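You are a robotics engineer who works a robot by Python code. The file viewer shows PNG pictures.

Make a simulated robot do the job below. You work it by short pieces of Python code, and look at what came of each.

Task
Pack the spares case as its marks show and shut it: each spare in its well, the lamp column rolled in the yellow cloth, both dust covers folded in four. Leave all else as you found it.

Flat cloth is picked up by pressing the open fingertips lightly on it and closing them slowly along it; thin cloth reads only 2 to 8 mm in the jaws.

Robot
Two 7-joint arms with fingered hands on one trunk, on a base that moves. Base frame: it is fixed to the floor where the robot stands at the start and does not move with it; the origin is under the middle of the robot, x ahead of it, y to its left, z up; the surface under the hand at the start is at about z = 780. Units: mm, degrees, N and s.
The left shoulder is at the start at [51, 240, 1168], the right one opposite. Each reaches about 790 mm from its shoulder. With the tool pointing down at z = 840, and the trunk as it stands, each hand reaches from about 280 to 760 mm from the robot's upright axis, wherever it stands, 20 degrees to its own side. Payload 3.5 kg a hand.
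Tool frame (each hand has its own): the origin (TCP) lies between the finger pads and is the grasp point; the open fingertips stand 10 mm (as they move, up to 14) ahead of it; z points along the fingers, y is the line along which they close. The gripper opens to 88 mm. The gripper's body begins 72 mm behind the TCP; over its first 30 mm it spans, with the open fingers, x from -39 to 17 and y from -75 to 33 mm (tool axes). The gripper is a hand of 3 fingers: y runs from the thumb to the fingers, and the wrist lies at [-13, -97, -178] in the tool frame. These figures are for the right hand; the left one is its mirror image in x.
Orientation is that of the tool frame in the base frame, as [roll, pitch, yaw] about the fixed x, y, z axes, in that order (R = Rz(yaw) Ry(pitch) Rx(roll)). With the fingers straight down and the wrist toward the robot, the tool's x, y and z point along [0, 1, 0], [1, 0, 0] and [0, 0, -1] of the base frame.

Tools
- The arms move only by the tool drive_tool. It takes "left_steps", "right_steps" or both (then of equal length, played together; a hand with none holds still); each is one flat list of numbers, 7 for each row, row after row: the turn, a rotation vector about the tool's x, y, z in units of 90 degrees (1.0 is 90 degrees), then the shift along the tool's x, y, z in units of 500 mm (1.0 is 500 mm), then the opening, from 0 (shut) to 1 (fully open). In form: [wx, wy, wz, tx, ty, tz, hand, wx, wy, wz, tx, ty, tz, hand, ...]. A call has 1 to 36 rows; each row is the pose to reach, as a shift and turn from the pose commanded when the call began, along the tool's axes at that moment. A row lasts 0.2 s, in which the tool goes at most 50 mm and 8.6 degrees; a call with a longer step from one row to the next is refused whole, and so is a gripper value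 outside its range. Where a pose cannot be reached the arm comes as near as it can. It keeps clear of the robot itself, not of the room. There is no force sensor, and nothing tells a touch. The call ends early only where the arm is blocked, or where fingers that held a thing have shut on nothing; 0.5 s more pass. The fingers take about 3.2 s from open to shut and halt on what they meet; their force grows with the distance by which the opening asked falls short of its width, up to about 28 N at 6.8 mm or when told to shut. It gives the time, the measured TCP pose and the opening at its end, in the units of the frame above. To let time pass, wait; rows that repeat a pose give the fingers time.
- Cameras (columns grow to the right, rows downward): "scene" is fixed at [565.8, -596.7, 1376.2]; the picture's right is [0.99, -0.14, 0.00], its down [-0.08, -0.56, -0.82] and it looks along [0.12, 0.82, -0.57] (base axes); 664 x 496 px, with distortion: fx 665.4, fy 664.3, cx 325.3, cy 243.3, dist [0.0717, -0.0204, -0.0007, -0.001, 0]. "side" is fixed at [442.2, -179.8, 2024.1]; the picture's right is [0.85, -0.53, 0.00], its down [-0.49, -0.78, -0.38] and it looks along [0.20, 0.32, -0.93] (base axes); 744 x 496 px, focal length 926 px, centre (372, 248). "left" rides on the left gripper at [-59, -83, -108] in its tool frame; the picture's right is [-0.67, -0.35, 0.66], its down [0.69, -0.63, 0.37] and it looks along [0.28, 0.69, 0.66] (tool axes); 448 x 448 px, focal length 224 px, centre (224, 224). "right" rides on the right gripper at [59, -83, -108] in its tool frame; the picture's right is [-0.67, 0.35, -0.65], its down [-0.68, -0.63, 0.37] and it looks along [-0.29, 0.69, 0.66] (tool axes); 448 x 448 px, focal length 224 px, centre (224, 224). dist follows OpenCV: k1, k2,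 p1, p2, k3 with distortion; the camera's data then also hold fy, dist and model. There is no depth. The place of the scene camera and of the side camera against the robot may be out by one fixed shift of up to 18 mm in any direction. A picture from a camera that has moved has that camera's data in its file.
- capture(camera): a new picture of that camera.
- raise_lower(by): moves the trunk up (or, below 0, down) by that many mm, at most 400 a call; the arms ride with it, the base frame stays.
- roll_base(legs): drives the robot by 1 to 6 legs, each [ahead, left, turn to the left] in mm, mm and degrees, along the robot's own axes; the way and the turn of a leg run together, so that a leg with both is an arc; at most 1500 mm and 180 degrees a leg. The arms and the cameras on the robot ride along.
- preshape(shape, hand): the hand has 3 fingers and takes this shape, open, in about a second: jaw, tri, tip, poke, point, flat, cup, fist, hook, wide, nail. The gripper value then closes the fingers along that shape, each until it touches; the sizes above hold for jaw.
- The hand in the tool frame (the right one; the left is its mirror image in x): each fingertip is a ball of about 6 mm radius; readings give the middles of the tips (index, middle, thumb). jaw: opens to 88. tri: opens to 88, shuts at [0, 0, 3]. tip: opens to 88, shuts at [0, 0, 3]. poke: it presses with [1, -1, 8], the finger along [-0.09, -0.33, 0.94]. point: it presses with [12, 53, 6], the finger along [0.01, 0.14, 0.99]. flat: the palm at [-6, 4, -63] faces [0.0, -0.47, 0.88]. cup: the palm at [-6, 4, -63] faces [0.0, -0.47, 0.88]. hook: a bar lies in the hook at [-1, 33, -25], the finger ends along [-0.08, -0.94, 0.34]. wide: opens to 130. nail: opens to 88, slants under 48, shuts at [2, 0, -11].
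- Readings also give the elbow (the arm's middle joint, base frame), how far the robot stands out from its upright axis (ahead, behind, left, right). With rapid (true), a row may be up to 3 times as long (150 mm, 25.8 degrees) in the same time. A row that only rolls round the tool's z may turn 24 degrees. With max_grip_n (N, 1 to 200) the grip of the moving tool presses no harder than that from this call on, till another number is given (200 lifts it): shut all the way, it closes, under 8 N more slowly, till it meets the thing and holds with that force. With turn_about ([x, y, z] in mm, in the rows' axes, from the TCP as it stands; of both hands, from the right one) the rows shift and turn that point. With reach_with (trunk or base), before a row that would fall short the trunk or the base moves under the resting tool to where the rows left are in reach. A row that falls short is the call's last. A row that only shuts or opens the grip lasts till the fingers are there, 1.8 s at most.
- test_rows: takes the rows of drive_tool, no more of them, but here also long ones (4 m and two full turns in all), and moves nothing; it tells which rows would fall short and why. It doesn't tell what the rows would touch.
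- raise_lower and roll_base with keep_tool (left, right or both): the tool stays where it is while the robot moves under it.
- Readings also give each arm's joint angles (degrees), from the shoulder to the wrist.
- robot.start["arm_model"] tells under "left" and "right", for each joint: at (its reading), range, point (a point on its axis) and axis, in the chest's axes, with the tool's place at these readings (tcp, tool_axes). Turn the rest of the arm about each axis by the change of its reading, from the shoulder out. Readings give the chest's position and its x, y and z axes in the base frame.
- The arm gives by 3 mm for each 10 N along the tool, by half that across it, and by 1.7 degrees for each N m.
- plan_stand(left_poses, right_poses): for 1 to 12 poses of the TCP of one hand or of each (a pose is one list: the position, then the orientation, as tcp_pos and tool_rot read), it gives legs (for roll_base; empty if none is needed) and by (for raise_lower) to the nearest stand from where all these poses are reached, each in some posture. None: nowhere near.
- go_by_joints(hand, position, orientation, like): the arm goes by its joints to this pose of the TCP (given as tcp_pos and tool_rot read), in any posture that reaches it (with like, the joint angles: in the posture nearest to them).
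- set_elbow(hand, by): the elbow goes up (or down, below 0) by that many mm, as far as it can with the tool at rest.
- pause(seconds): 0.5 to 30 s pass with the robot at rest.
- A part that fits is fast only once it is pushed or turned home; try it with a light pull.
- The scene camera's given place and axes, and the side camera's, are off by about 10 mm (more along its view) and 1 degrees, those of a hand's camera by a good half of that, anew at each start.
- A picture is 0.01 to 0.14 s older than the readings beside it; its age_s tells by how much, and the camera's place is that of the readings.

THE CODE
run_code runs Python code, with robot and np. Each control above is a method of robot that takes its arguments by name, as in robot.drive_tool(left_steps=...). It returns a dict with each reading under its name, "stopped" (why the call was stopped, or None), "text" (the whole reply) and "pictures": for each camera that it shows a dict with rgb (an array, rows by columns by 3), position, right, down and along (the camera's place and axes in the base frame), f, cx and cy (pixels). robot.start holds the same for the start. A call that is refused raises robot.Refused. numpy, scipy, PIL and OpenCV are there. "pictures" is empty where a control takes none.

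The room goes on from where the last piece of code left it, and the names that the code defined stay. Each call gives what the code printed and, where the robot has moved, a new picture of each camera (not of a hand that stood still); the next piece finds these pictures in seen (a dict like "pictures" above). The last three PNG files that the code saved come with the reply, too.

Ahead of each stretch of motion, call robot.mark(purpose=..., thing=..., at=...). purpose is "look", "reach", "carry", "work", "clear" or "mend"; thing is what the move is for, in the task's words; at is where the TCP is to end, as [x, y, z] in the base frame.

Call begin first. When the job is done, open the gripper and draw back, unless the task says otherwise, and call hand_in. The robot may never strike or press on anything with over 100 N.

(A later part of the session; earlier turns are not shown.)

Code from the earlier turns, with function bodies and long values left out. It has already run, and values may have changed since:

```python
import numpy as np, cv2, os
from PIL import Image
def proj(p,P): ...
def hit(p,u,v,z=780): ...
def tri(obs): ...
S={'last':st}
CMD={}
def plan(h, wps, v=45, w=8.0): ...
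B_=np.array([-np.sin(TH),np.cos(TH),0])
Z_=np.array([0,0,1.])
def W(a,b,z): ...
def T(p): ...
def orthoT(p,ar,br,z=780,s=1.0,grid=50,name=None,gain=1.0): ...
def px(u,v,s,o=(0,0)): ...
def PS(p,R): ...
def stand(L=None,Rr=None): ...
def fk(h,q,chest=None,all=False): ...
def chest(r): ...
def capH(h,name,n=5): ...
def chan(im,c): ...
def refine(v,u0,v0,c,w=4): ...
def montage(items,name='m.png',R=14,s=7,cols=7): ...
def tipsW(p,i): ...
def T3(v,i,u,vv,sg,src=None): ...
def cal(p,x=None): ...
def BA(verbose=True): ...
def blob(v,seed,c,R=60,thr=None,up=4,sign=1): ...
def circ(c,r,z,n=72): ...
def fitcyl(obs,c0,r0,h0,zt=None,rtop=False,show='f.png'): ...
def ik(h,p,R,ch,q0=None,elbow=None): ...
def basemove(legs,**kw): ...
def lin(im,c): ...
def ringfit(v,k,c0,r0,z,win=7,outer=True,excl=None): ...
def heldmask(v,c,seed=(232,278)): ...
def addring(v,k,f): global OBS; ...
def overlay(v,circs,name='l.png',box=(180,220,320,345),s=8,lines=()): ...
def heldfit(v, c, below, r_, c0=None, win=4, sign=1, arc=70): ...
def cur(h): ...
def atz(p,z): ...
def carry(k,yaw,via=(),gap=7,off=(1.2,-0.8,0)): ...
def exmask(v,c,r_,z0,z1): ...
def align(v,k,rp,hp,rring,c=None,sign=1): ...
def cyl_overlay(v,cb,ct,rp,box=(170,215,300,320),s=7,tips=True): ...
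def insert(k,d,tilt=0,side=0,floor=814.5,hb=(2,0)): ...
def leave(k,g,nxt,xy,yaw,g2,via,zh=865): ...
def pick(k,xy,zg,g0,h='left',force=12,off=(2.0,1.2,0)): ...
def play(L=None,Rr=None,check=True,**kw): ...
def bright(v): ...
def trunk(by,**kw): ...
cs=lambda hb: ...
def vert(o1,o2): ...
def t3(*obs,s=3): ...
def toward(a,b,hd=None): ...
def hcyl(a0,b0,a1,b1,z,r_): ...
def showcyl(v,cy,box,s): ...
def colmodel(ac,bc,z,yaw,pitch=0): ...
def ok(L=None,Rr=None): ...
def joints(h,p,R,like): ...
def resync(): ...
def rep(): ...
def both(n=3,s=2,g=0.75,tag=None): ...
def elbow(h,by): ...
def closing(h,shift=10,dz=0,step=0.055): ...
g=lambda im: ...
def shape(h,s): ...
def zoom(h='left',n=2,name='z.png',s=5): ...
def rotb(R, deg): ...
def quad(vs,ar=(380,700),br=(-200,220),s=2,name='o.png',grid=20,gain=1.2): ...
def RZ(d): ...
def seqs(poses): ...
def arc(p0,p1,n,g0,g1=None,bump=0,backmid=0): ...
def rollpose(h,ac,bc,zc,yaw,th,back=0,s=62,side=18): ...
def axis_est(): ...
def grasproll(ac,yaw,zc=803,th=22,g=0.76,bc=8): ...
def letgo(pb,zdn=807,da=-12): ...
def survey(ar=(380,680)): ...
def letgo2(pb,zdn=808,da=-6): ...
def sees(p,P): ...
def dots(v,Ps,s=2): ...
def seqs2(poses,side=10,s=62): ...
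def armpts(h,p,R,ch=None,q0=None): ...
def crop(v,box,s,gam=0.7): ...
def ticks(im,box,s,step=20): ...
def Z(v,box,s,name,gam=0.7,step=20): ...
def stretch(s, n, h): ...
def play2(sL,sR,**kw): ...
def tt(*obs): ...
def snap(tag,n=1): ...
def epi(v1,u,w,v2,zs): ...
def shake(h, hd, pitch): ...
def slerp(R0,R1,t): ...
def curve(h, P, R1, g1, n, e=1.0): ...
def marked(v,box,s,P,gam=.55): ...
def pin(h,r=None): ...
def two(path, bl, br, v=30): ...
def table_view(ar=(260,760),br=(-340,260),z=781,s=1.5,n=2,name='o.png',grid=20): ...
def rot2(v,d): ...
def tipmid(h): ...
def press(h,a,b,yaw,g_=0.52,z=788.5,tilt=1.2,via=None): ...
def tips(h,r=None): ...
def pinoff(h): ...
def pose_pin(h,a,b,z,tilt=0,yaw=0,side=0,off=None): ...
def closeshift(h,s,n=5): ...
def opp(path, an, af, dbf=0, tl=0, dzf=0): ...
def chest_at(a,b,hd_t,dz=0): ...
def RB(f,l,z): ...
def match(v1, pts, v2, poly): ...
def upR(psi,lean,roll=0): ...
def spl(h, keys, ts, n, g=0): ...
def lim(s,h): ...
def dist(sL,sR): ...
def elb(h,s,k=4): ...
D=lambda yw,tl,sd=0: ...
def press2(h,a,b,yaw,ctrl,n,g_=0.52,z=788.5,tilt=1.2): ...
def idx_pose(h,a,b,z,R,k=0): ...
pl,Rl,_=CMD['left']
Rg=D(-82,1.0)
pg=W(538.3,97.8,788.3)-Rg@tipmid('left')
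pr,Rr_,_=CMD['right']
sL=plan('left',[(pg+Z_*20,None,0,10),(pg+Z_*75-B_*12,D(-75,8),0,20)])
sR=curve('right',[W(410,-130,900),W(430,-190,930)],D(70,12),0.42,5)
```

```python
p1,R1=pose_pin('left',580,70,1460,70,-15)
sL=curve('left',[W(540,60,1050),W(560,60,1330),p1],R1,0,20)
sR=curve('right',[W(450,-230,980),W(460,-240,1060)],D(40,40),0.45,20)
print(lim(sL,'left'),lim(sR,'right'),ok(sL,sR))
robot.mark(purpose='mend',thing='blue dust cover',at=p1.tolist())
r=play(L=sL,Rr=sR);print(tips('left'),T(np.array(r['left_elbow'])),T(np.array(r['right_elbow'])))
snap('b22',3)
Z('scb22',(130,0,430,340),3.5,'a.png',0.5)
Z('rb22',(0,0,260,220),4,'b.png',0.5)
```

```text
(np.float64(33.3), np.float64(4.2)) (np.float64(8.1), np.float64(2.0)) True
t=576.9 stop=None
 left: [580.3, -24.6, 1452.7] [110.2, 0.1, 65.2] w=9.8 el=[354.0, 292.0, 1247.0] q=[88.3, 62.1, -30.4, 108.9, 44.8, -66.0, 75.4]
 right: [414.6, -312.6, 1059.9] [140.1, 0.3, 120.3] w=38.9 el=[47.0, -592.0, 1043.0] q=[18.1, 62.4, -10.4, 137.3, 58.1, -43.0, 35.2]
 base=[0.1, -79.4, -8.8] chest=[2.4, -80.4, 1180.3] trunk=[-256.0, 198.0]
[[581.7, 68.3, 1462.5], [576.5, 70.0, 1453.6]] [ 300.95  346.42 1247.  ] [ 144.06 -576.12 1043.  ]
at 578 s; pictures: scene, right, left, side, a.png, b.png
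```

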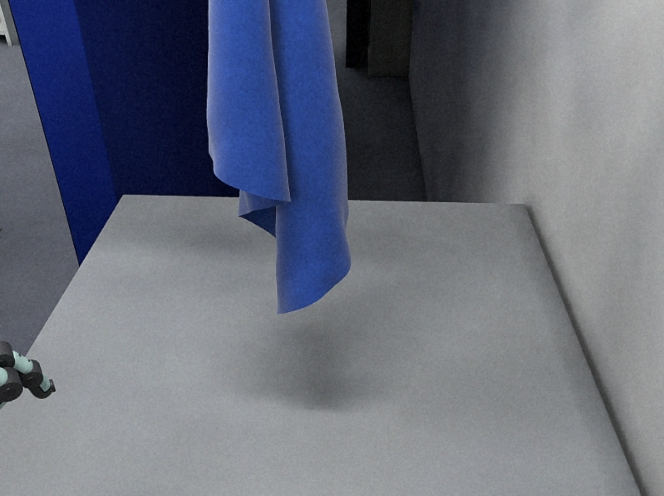

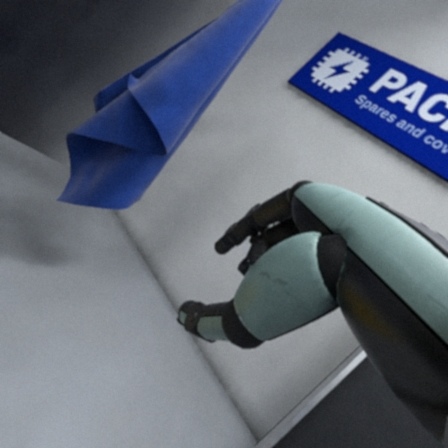

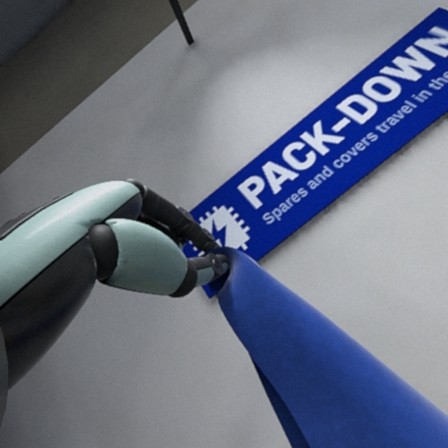

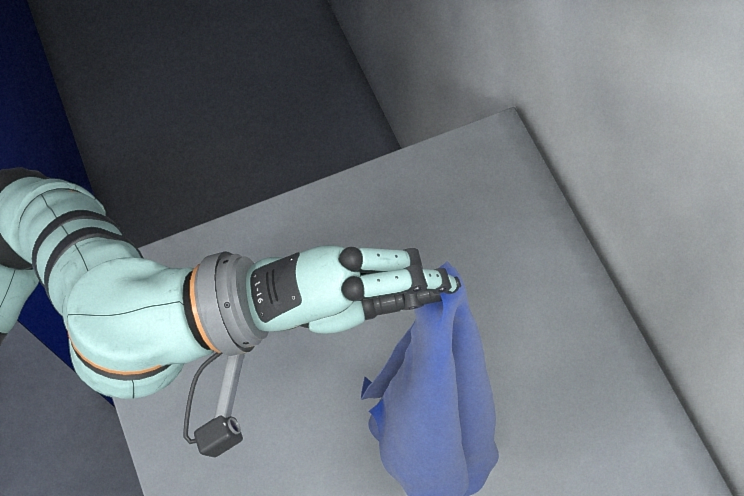

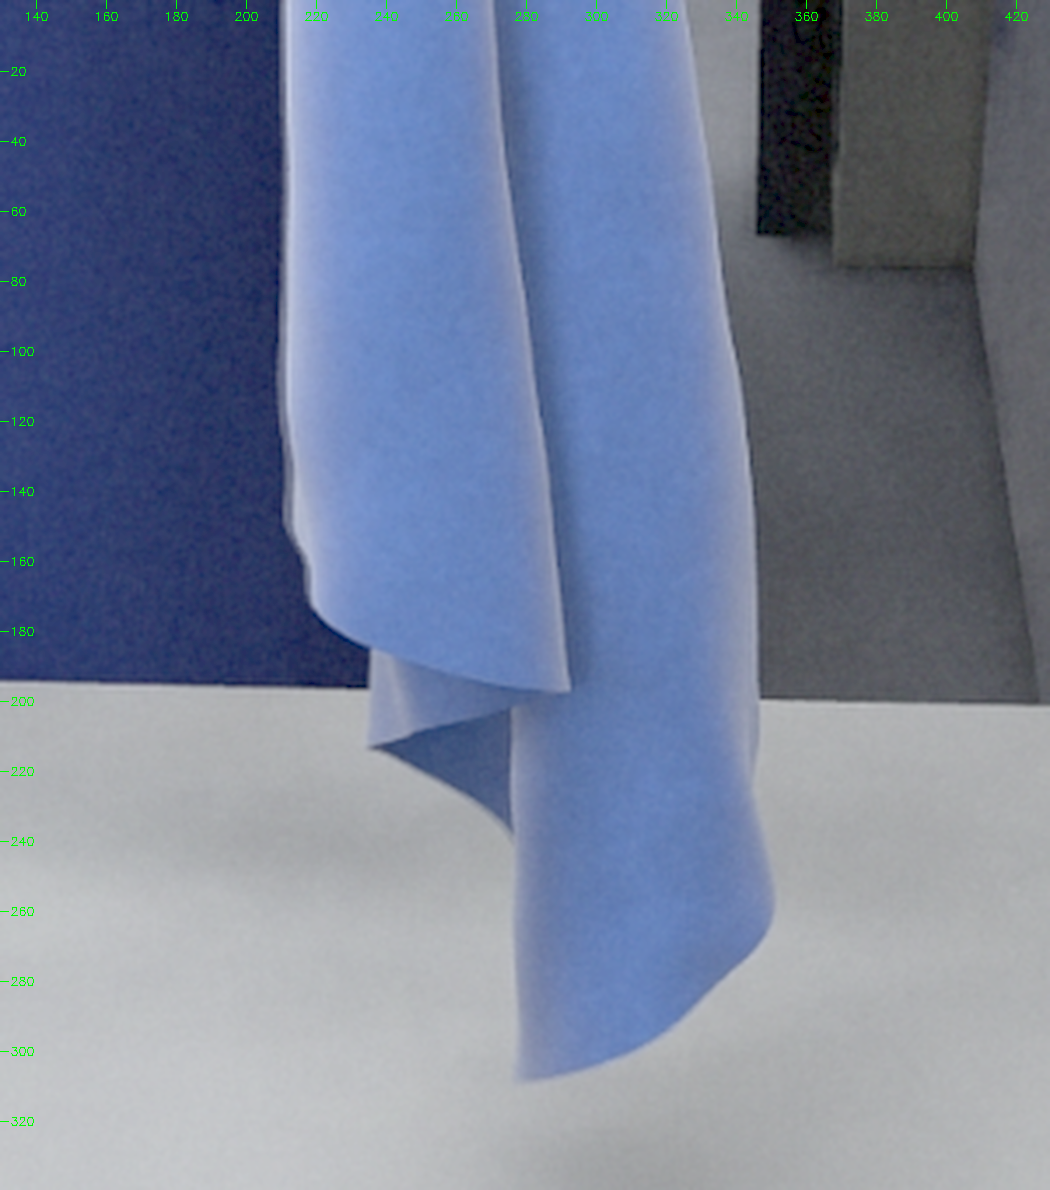

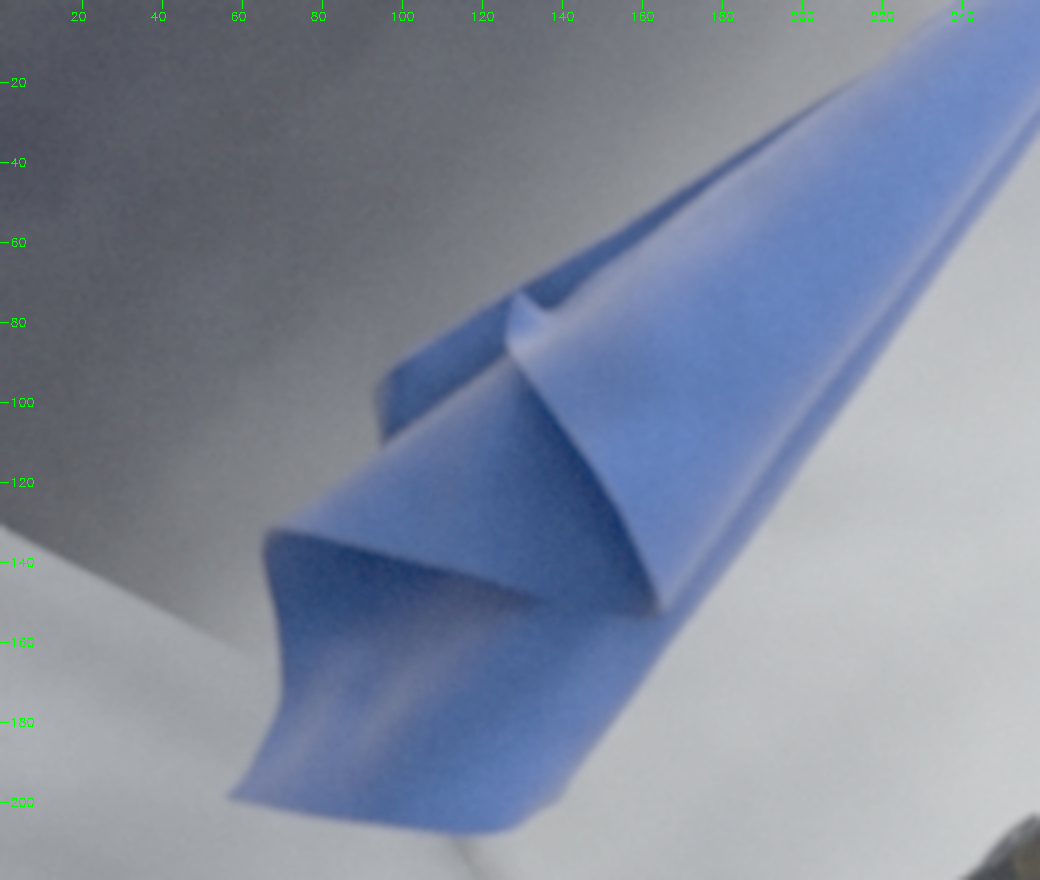

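```python
snap('b23',6)
Z('sib23',(340,300,440,460),7,'a.png',0.5,10)
Z('rb23',(70,20,210,140),8,'b.png',0.5,10)
Z('lb23',(190,230,448,448),4,'c.png',0.45,10)
```

```text
at 580 s; pictures: a.png, b.png, c.png
```

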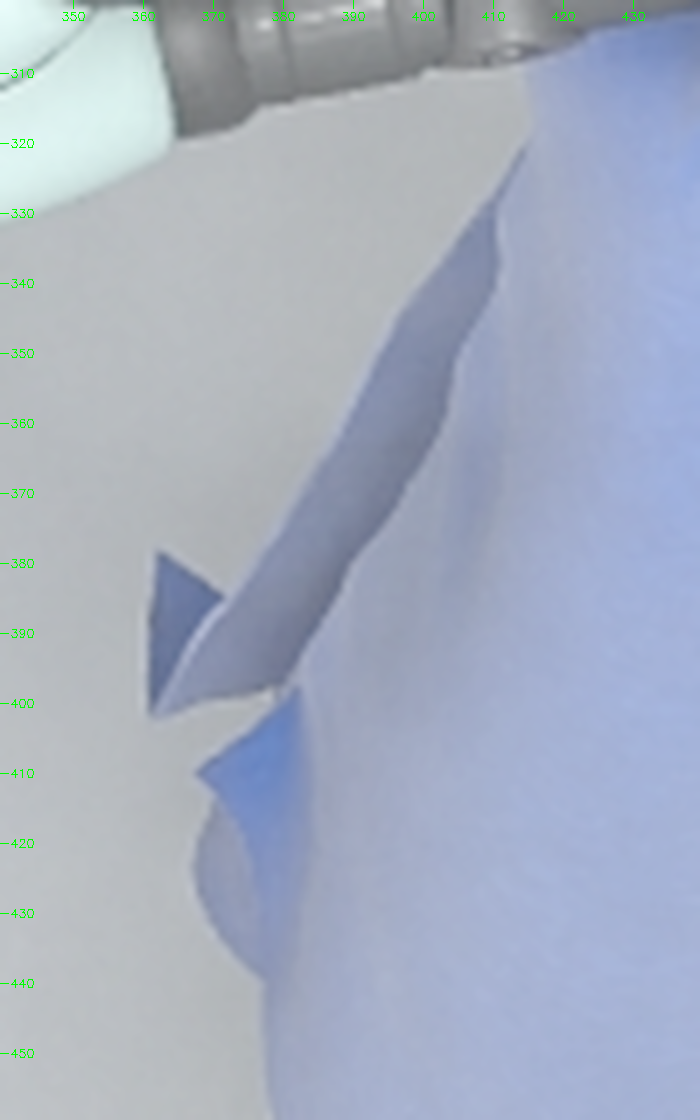

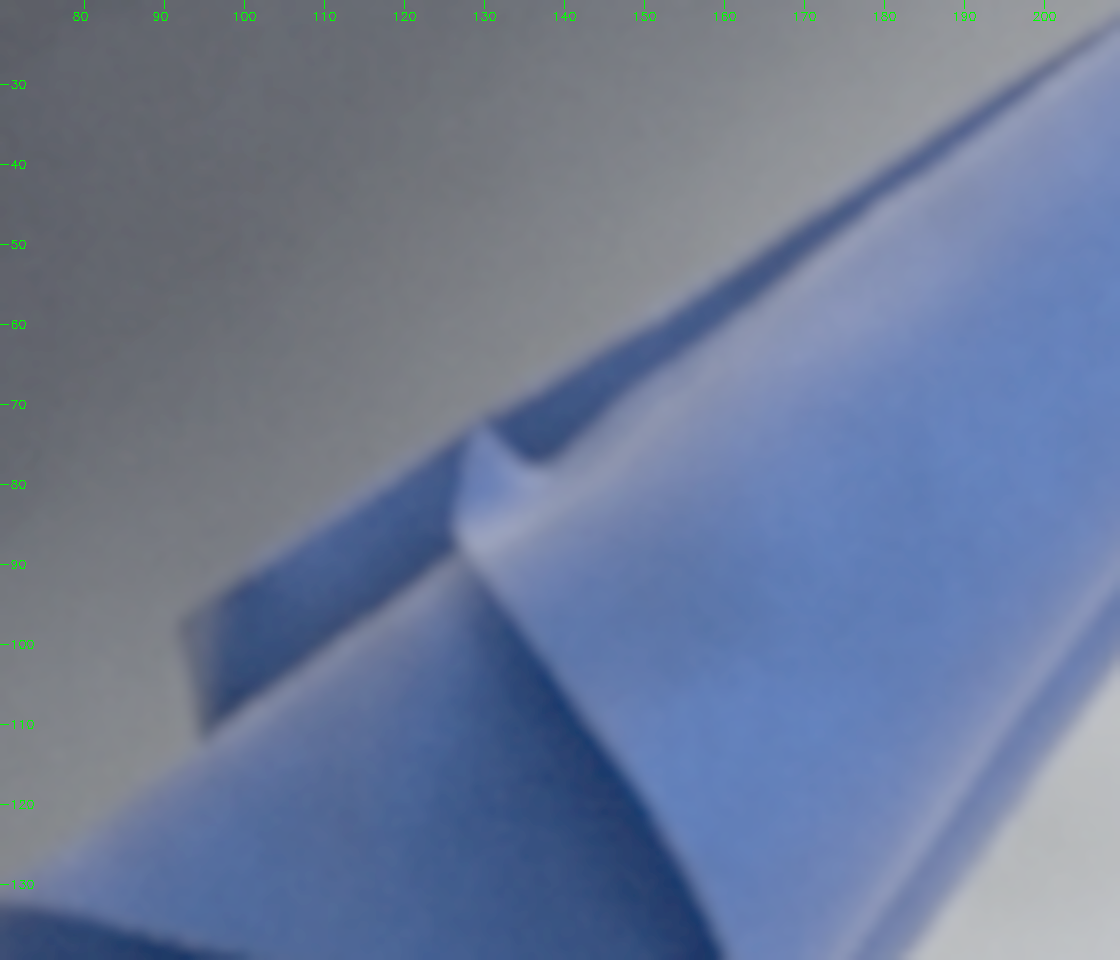

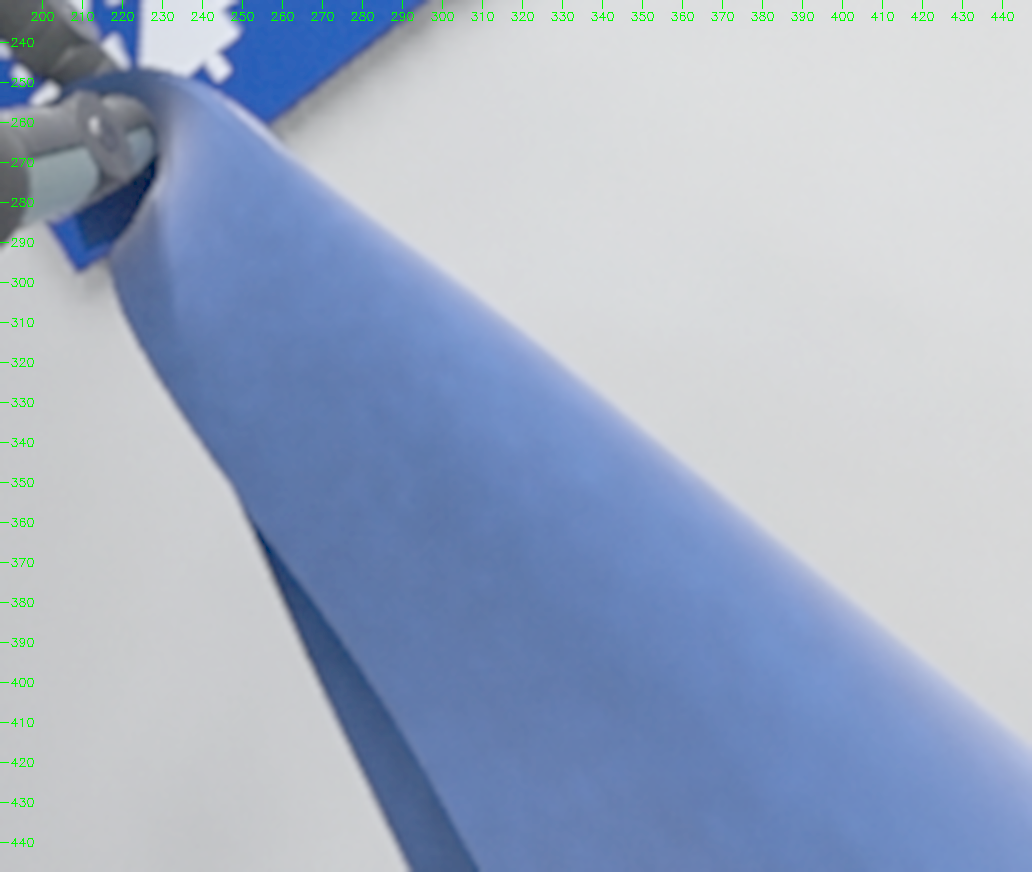

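```python
P=np.array(tips('left')).mean(0)
for o in[(('sib23',367.5,410),('rb23',130,72)),(('sib23',361,402),('rb23',92,98)),(('sib23',362,378),('rb23',92,98)),(('sib23',379,398),('rb23',95,112)),(('sib23',382,398),('rb23',137,77.5)),(('sib23',377,438),('rb23',126,86)),(('scb23',292,197),('rb23',165,153)),(('scb23',235,213),('rb23',67,133)),(('scb23',277,309),('rb23',57,199)),(('scb23',235,213),('sib23',367,424))]:
    X=tt(*o);print('   ',round(np.linalg.norm(X-P)))
for z in(990,1010,1030):print(z,T(hit(cal('sib23'),362,378,z)).round(),T(hit(cal('sib23'),361,402,z)).round(),T(hit(cal('sib23'),379,398,z)).round())
```

```text
[ 535.9   89.2 1124.1] [[-0.1, -0.0], [0.0, 0.1]]
    337
[ 538.4  113.6 1055.3] [[-0.2, -0.0], [0.1, 0.1]]
    407
[ 550.2  136.8 1053. ] [[0.5, 0.1], [-0.3, -0.3]]
    412
[ 557.4  113.8 1041.6] [[-1.6, -0.2], [0.9, 0.9]]
    419
[ 552.2   94.2 1127.9] [[-1.0, -0.1], [0.5, 0.6]]
    332
[ 533.6   65.1 1105.4] [[-2.1, -0.3], [1.1, 1.3]]
    356
[ 605.9   -1.9 1079.3] [[-0.9, -2.1], [-0.2, 1.2]]
    386
[536.1  95.9 994.8] [[1.2, 3.1], [0.2, -2.4]]
    466
[579.2  62.  896.5] [[-0.0, -0.1], [-0.0, 0.1]]
    562
[537.2 100.1 996.9] [[2.6, -0.6], [-2.0, 1.7]]
    464
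990 [555. 152. 990.] [544. 127. 990.] [564. 124. 990.]
1010 [ 554.  147. 1010.] [ 542.  123. 1010.] [ 562.  120. 1010.]
1030 [ 552.  143. 1030.] [ 541.  119. 1030.] [ 560.  115. 1030.]
at 580 s; pictures: none, as the robot has not moved
```

```python
Z('scb23',(220,180,370,330),6,'a.png',0.5,10)
Z('rb23',(40,110,190,230),7,'b.png',0.5,10)
print('hem2');match('scb23',[(290,306),(305,301),(320,294),(335,279),(349,266)],'rb23',[(57,199),(80,203),(100,206),(118,208),(128,206),(140,198)])
print('hem1');match('rb23',[(63,189),(70,173),(69,155),(66,140)],'scb23',[(277,309),(277,280),(276,242),(268,231),(250,220),(235,213)])
```

```text
hem2
(290, 306) [603. -22. 971.] [121. 207.] 0.0
(305, 301) [617. -14. 971.] [125. 207.] 0.0
(320, 294) [631.  -6. 973.] [129. 205.] 0.1
(335, 279) [645.   3. 985.] [137. 200.] 0.0
(349, 266) [658.  16. 989.] [140. 198.] 4.5
hem1
(63, 189) [579.  69. 914.] [277. 292.] 0.1
(70, 173) [578.  84. 939.] [277. 266.] 0.0
(69, 155) [573. 110. 957.] [274. 239.] 0.2
(66, 140) [554. 112. 976.] [256. 223.] 0.2
at 580 s; pictures: a.png, b.png
```

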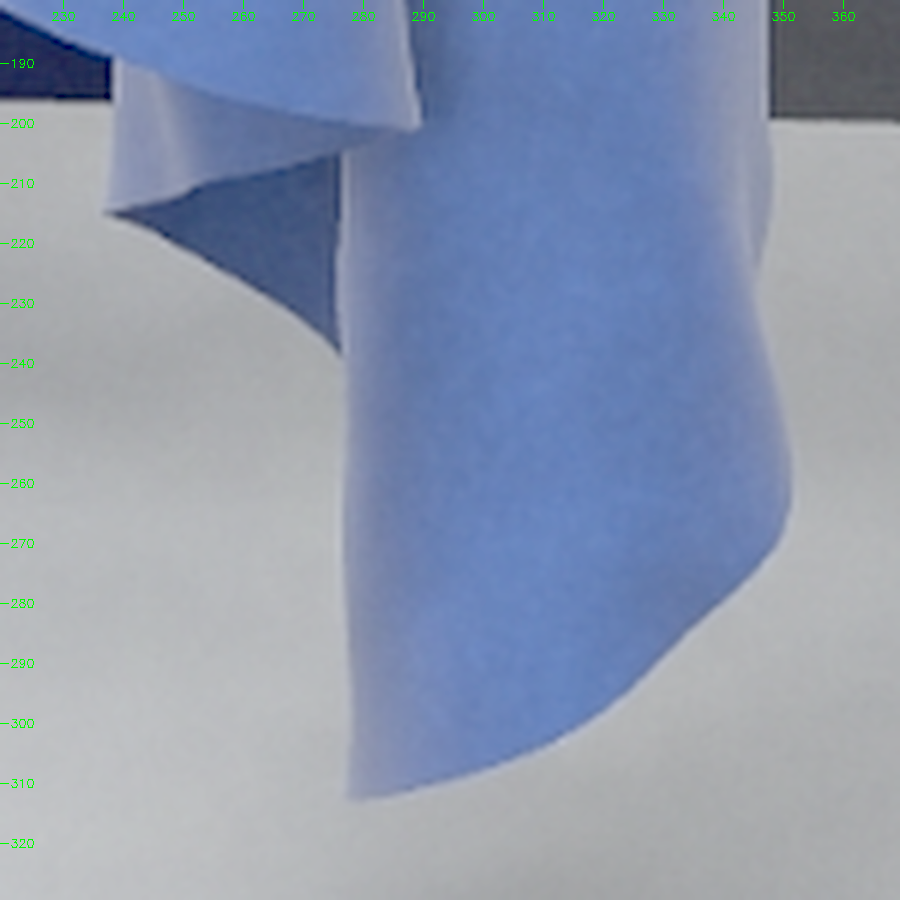

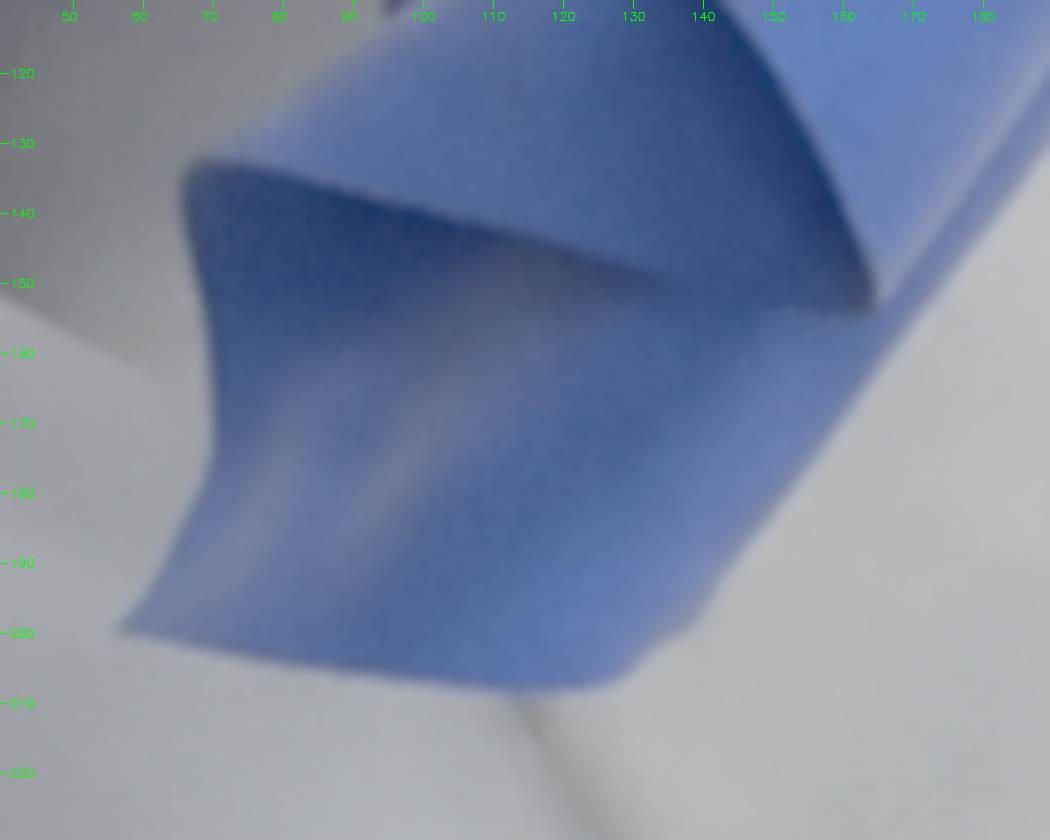

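```python
p1,R1=pose_pin('left',575,30,1545,70,-35)
Rs=shake('right',68,-15);ps=W(548,-60,960)
sL=curve('left',[p1],R1,0,12)
sR=curve('right',[W(490,-170,1010),ps],Rs,0.5,12)
print(lim(sL,'left'),lim(sR,'right'),ok(sL,sR));elb('right',sR,3)
print(armpts('right',W(575,25,997),Rs,q0=ik('right',ps,Rs,chest(S['last']))[0]))
```

```text
(np.float64(7.9), np.float64(1.7)) (np.float64(22.0), np.float64(8.5)) True
right 2 [ 16.  47. -14. 129.  56. -35.  40.] 0.0 [ 143. -526.  973.] [ 346. -352. 1076.]
right 5 [ 14.  30. -17. 119.  55. -26.  43.] 0.0 [ 135. -458.  919.] [ 365. -314. 1014.]
right 8 [ 15.  16. -21. 107.  57. -13.  44.] 0.0 [ 133. -388.  892.] [ 381. -256.  953.]
right 11 [ 20.   8. -28.  91.  60.   7.  48.] 0.0 [ 155. -338.  890.] [ 395. -180.  902.]
(array([ 30.,  -3., -29.,  81.,  92.,  10.,   9.]), np.float64(0.0), 'sh', [65.0, -318.0, 1179.0], 'el', [197.0, -272.0, 910.0], 'wr', [422.0, -95.0, 939.0])
at 580 s; pictures: scene, side
```

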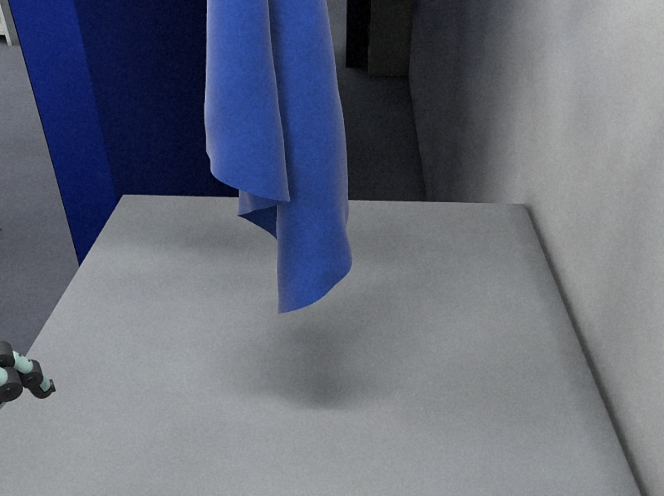

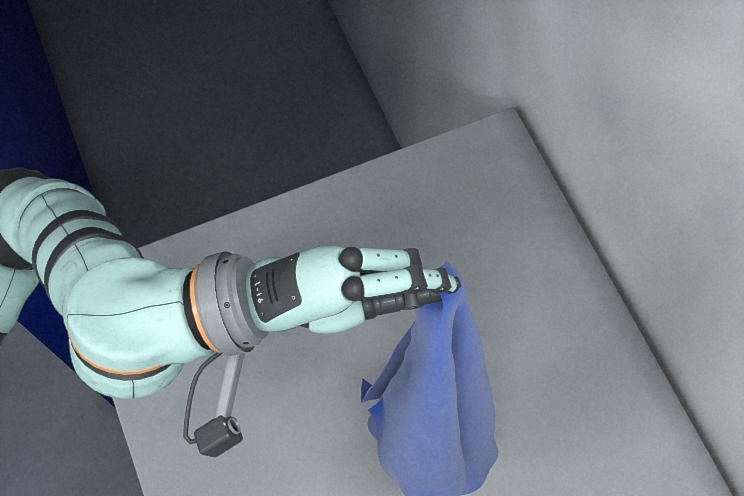

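```python
robot.mark(purpose='mend',thing='blue dust cover',at=W(575,25,997).tolist())
r=play(L=sL,Rr=sR);print(tips('right'),T(np.array(r['right_elbow'])))
for i in range(3):snap('b24',2)
Z('scb24',(170,140,370,340),5,'a.png',0.5,10)
Z('rb24',(0,100,300,400),3.5,'b.png',0.5,10)
```

```text
OFF left [ 0.1  2.5 -0.8] 0.2
t=583.2 stop=None
 left: [570.9, -59.4, 1538.8] [110.0, -0.1, 45.3] w=9.8 el=[353.0, 266.0, 1298.0] q=[101.7, 59.8, -33.2, 88.0, 72.2, -43.7, 44.6]
 right: [530.9, -149.6, 959.6] [-0.4, -75.1, -121.3] w=43.4 el=[93.0, -355.0, 889.0] q=[18.7, 7.1, -27.3, 91.5, 59.2, 5.8, 48.4]
 base=[0.1, -79.4, -8.8] chest=[3.0, -79.2, 1180.3] trunk=[-256.0, 198.0]
[[575.6, -67.8, 960.3], [522.5, -48.0, 960.1]] [ 150.32 -334.78  889.  ]
at 584 s; pictures: scene, right, left, side, a.png, b.png
```

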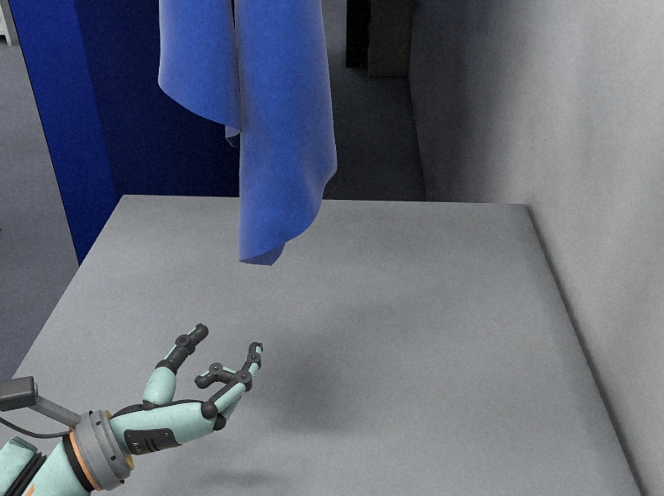

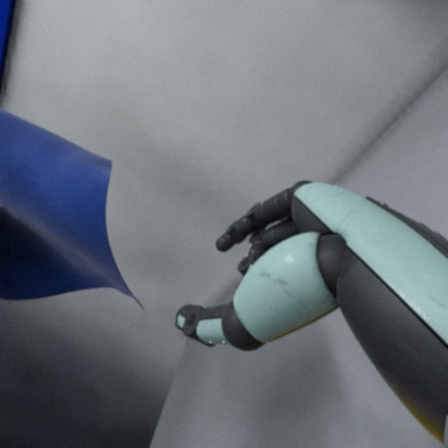

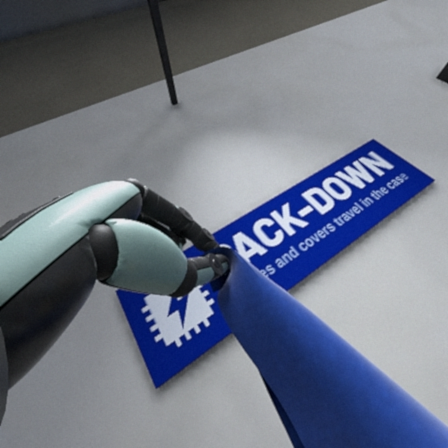

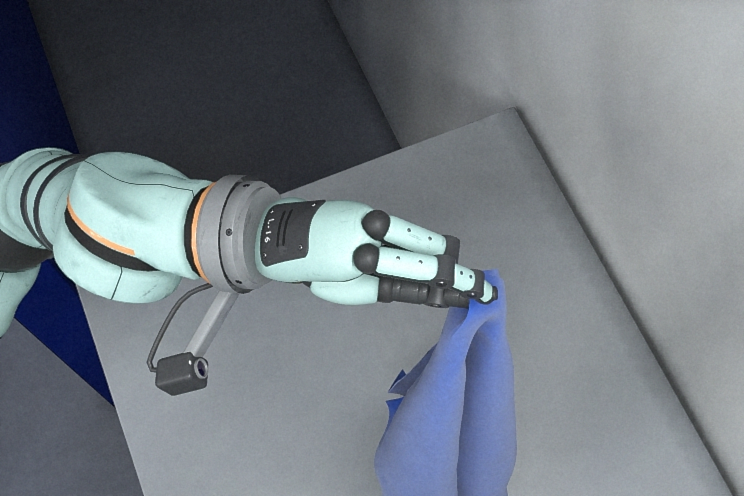

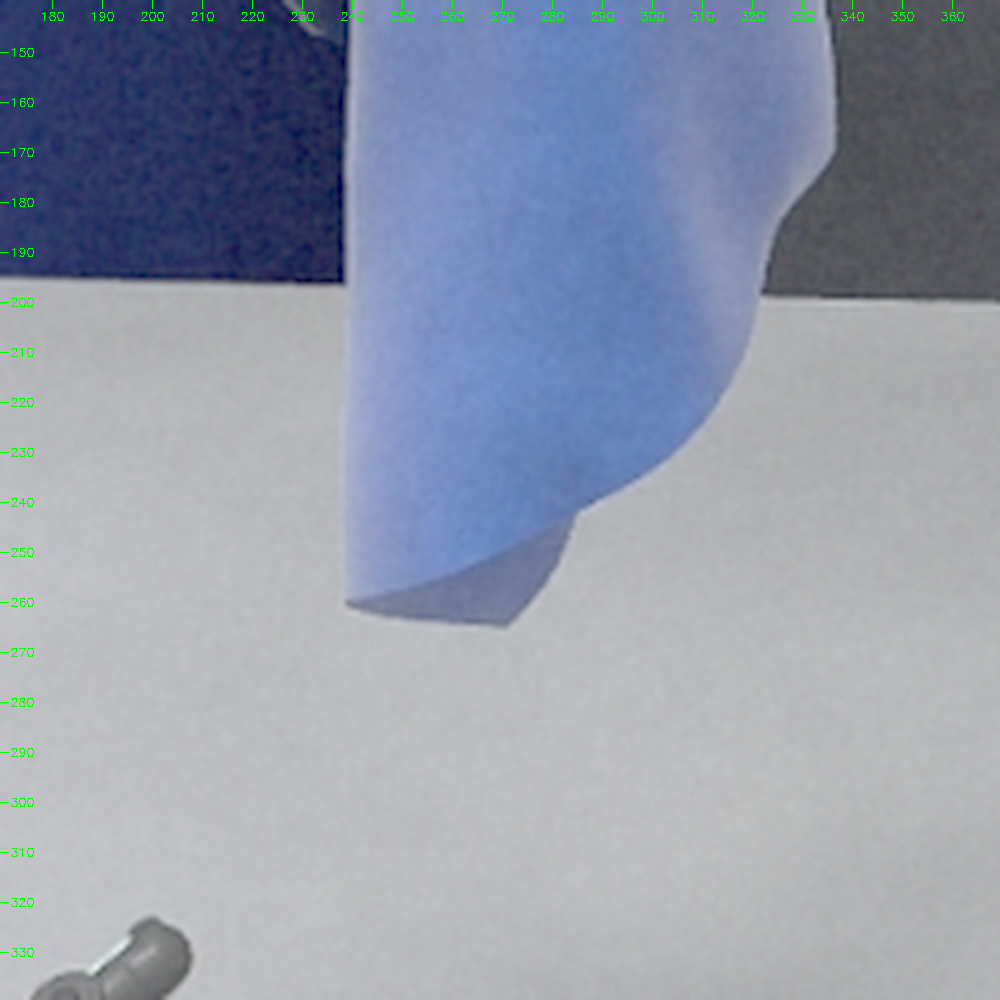

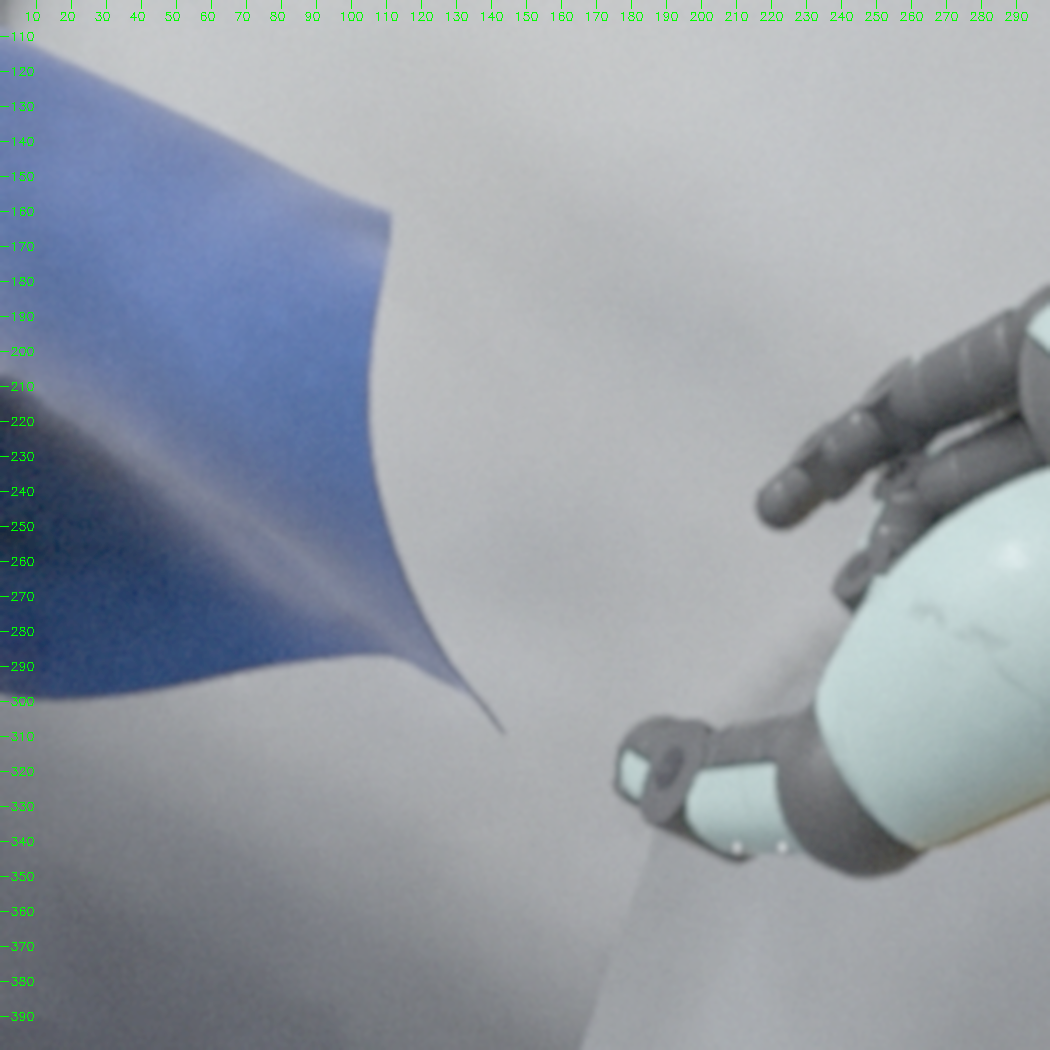

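```python
for i in range(3):snap('b24',2)
Image.fromarray(np.hstack([ticks(crop('scb24',(220,190,330,290),7,.5),(220,190,330,290),7,10),ticks(crop('rb24',(60,230,170,330),7,.5),(60,230,170,330),7,10)])).save('a.png')
tt(('scb24',271,265),('rb24',144,310))
print('hem2');match('scb24',[(260,264),(248,263),(239,260),(255,256),(275,247)],'rb24',[(144,310),(132,295),(120,277),(110,252),(105,220),(106,195),(111,163)])
print('hem1');match('scb24',[(277,258),(282,250),(284,243)],'rb24',[(144,310),(135,299),(122,292),(110,287),(80,289),(40,297)])
```

```text
[579.3  36.1 975. ] [[0.1, 0.2], [-0.3, 0.1]]
hem2
(260, 264) [571.  19. 988.] [134. 298.] 0.0
(248, 263) [ 575.  -65. 1051.] [110. 170.] 0.0
(239, 260) [ 562.  -34. 1031.] [106. 228.] 0.0
(255, 256) [ 569.    5. 1008.] [119. 275.] 0.0
(275, 247) [ 585.   28. 1003.] [124. 283.] 0.0
hem1
(277, 258) [585.  40. 982.] [139. 304.] 0.0
(282, 250) [590.  43. 989.] [133. 298.] 0.0
(284, 243) [592.  46. 996.] [127. 295.] 0.2
at 584 s; pictures: a.png
```

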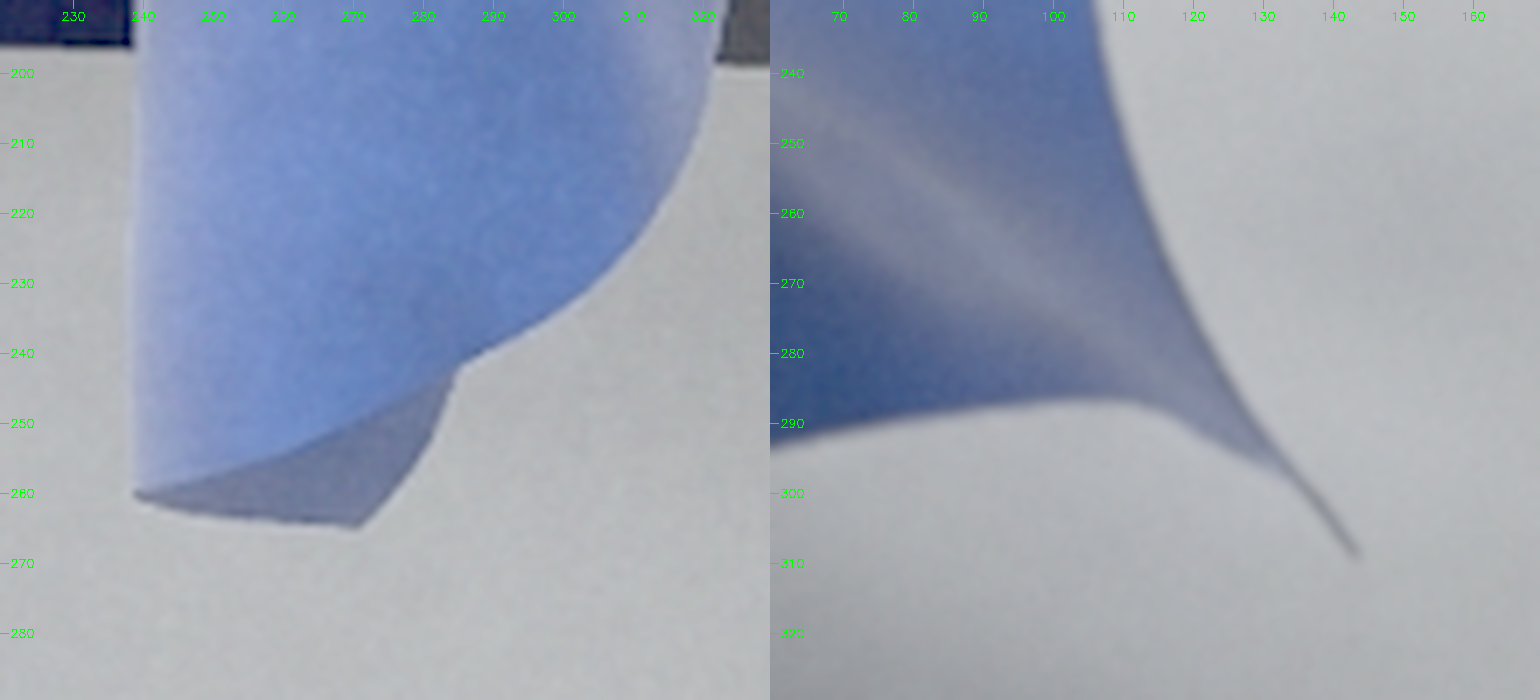

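```python
Rs=shake('right',62,-15);ps=W(582,29,998)-Rs@np.array([0,0,3.])
sR=plan('right',[(ps-Rs[:,2]*35-Z_*5,Rs,0.46,25),(ps,Rs,0.42,13)])
print(ok(Rr=sR))
r=play(Rr=sR);print(tips('right'))
snap('b25',2)
Image.fromarray(np.hstack([ticks(crop('scb25',(220,190,330,300),7,.5),(220,190,330,300),7,10),ticks(crop('rb25',(160,220,270,330),7,.5),(160,220,270,330),7,10)])).save('a.png')
```

```text
True
t=586.2 stop=None
 left: [570.3, -59.1, 1539.2] [109.9, -0.1, 45.4] w=9.8 el=[353.0, 266.0, 1298.9] q=[101.7, 59.8, -33.1, 88.2, 72.1, -43.8, 44.8]
 right: [577.3, -68.8, 997.0] [0.0, -75.2, -127.5] w=37.2 el=[196.0, -352.0, 940.0] q=[41.1, 8.9, -49.6, 81.2, 98.1, 40.7, 6.7]
 base=[0.1, -79.4, -8.8] chest=[3.2, -79.0, 1180.5] trunk=[-256.0, 198.0]
[[602.3, 19.3, 998.0], [560.1, 41.2, 997.5]]
at 586 s; pictures: scene, right, side, a.png
```

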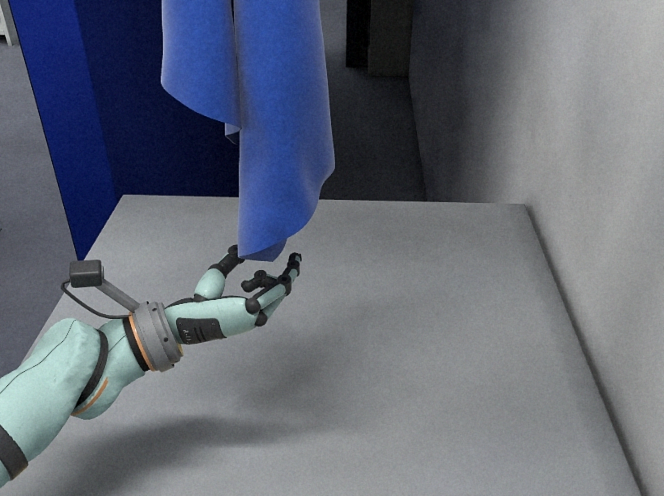

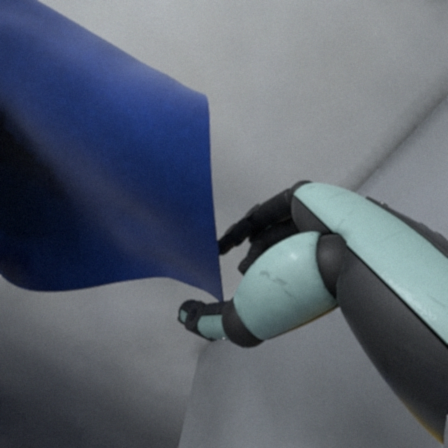

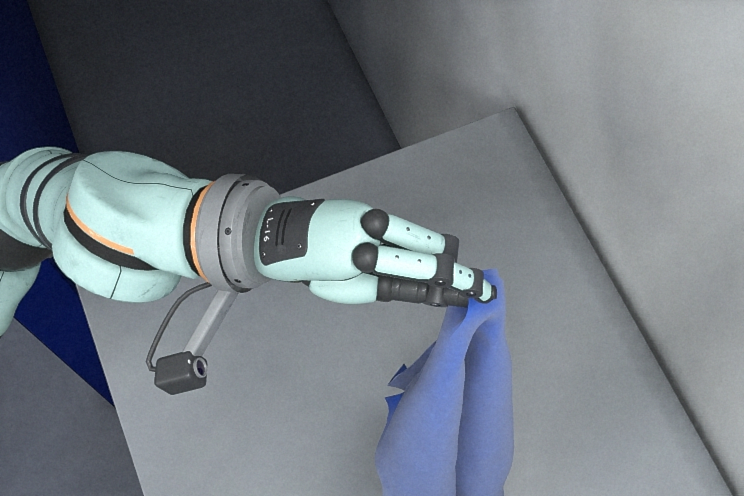

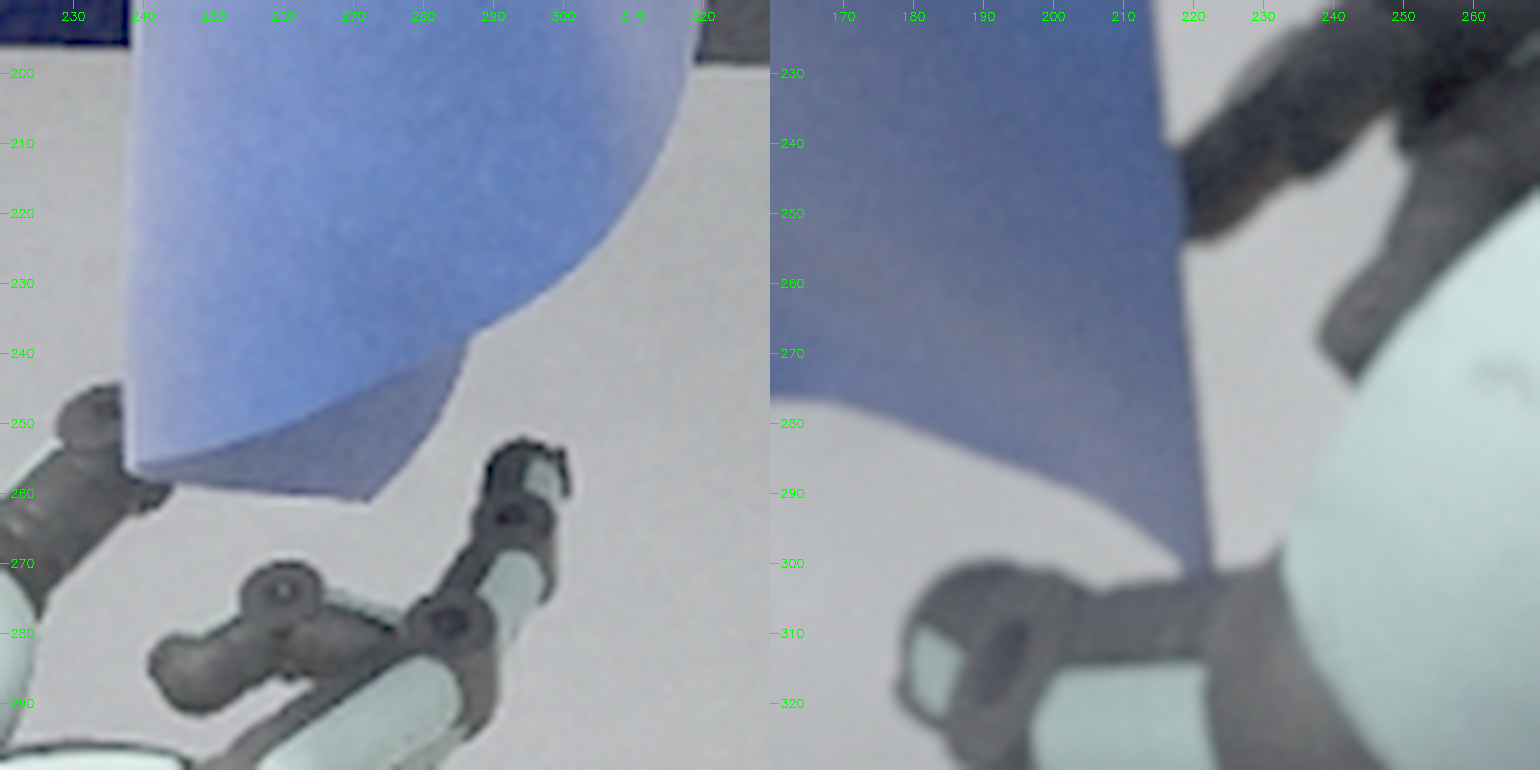

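```python
X=tt(('scb25',272,261),('rb25',223.5,306));print(Rs.T@(W(*X)-pin('right')))
def rel(v1,pts,v2,poly,h):
    poly=np.array(poly,float);dense=np.vstack([np.linspace(a,b,40) for a,b in zip(poly,poly[1:])])
    for u,w in pts:
        best=None
        for q in dense:
            X,e=tri([(cal(v1),u,w),(cal(v2),q[0],q[1])]);s=sum(np.abs(x).sum() for x in e)
            if best is None or s<best[0]:best=(s,X,q)
        print((u,w),T(best[1]).round(),(CMD[h][1].T@(best[1]-pin(h))).round(),best[2].round(),round(best[0],1))
print('hem1');rel('scb25',[(278,254),(283,247),(286,239)],'rb25',[(223.5,306),(218,299),(205,290),(190,284),(170,277),(150,277)],'right')
print('hem2');rel('rb25',[(222,290),(220,270),(218,250),(215,225)],'scb25',[(272,261),(255,260),(243,258.5),(238,257)],'right')
print(proj(cal('rb25'),pin('right')))
```

```text
[579.6  41.3 975.8] [[0.0, 0.6], [-0.9, -0.0]]
[-23.52  -6.52   3.03]
hem1
(278, 254) [586.  43. 984.] [-17.  -2.   9.] [212. 295.] 0.1
(283, 247) [591.  47. 990.] [-12.   1.  16.] [203. 289.] 0.1
(286, 239) [594.  50. 998.] [-6.  2. 23.] [192. 285.] 0.0
hem2
(222, 290) [581.  33. 983.] [-15.  -1.  -2.] [272. 261.] 0.0
(220, 270) [573.  17. 994.] [  1.  -1. -16.] [262. 260.] 0.0
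(218, 250) [ 567.    5. 1004.] [ 13.  -1. -27.] [253. 260.] 0.0
(215, 225) [ 561.   -7. 1014.] [ 26.   0. -37.] [244. 259.] 0.0
[204.88 274.45]
at 586 s; pictures: none, as the robot has not moved
```

```python
ps=ps+Rs@np.array([3,-1,3.5])
r=play(Rr=plan('right',[(ps,None,0.3),(None,None,0)]),max_grip_n=15);print(tips('right'))
snap('b26',2)
Image.fromarray(np.hstack([crop('scb26',(220,190,330,300),7,.5),crop('rb26',(160,220,270,330),7,.5)])).save('a.png')
print(np.linalg.norm(pin('left')-pin('right')))
```

```text
t=588.8 stop=None
 left: [570.5, -59.2, 1539.1] [110.0, 0.0, 45.3] w=9.8 el=[353.0, 266.0, 1298.9] q=[101.7, 59.8, -33.1, 88.1, 72.1, -43.8, 44.8]
 right: [578.1, -66.6, 1000.5] [0.0, -75.2, -127.5] w=0.0 el=[198.0, -350.0, 941.0] q=[41.4, 8.6, -49.4, 81.3, 98.9, 40.7, 5.7]
 base=[0.1, -79.4, -8.8] chest=[3.3, -79.0, 1180.5] trunk=[-256.0, 198.0]
[[587.3, 30.2, 1002.4], [576.5, 36.6, 1000.7]]
542.8788293536276
at 590 s; pictures: scene, right, side, a.png
```

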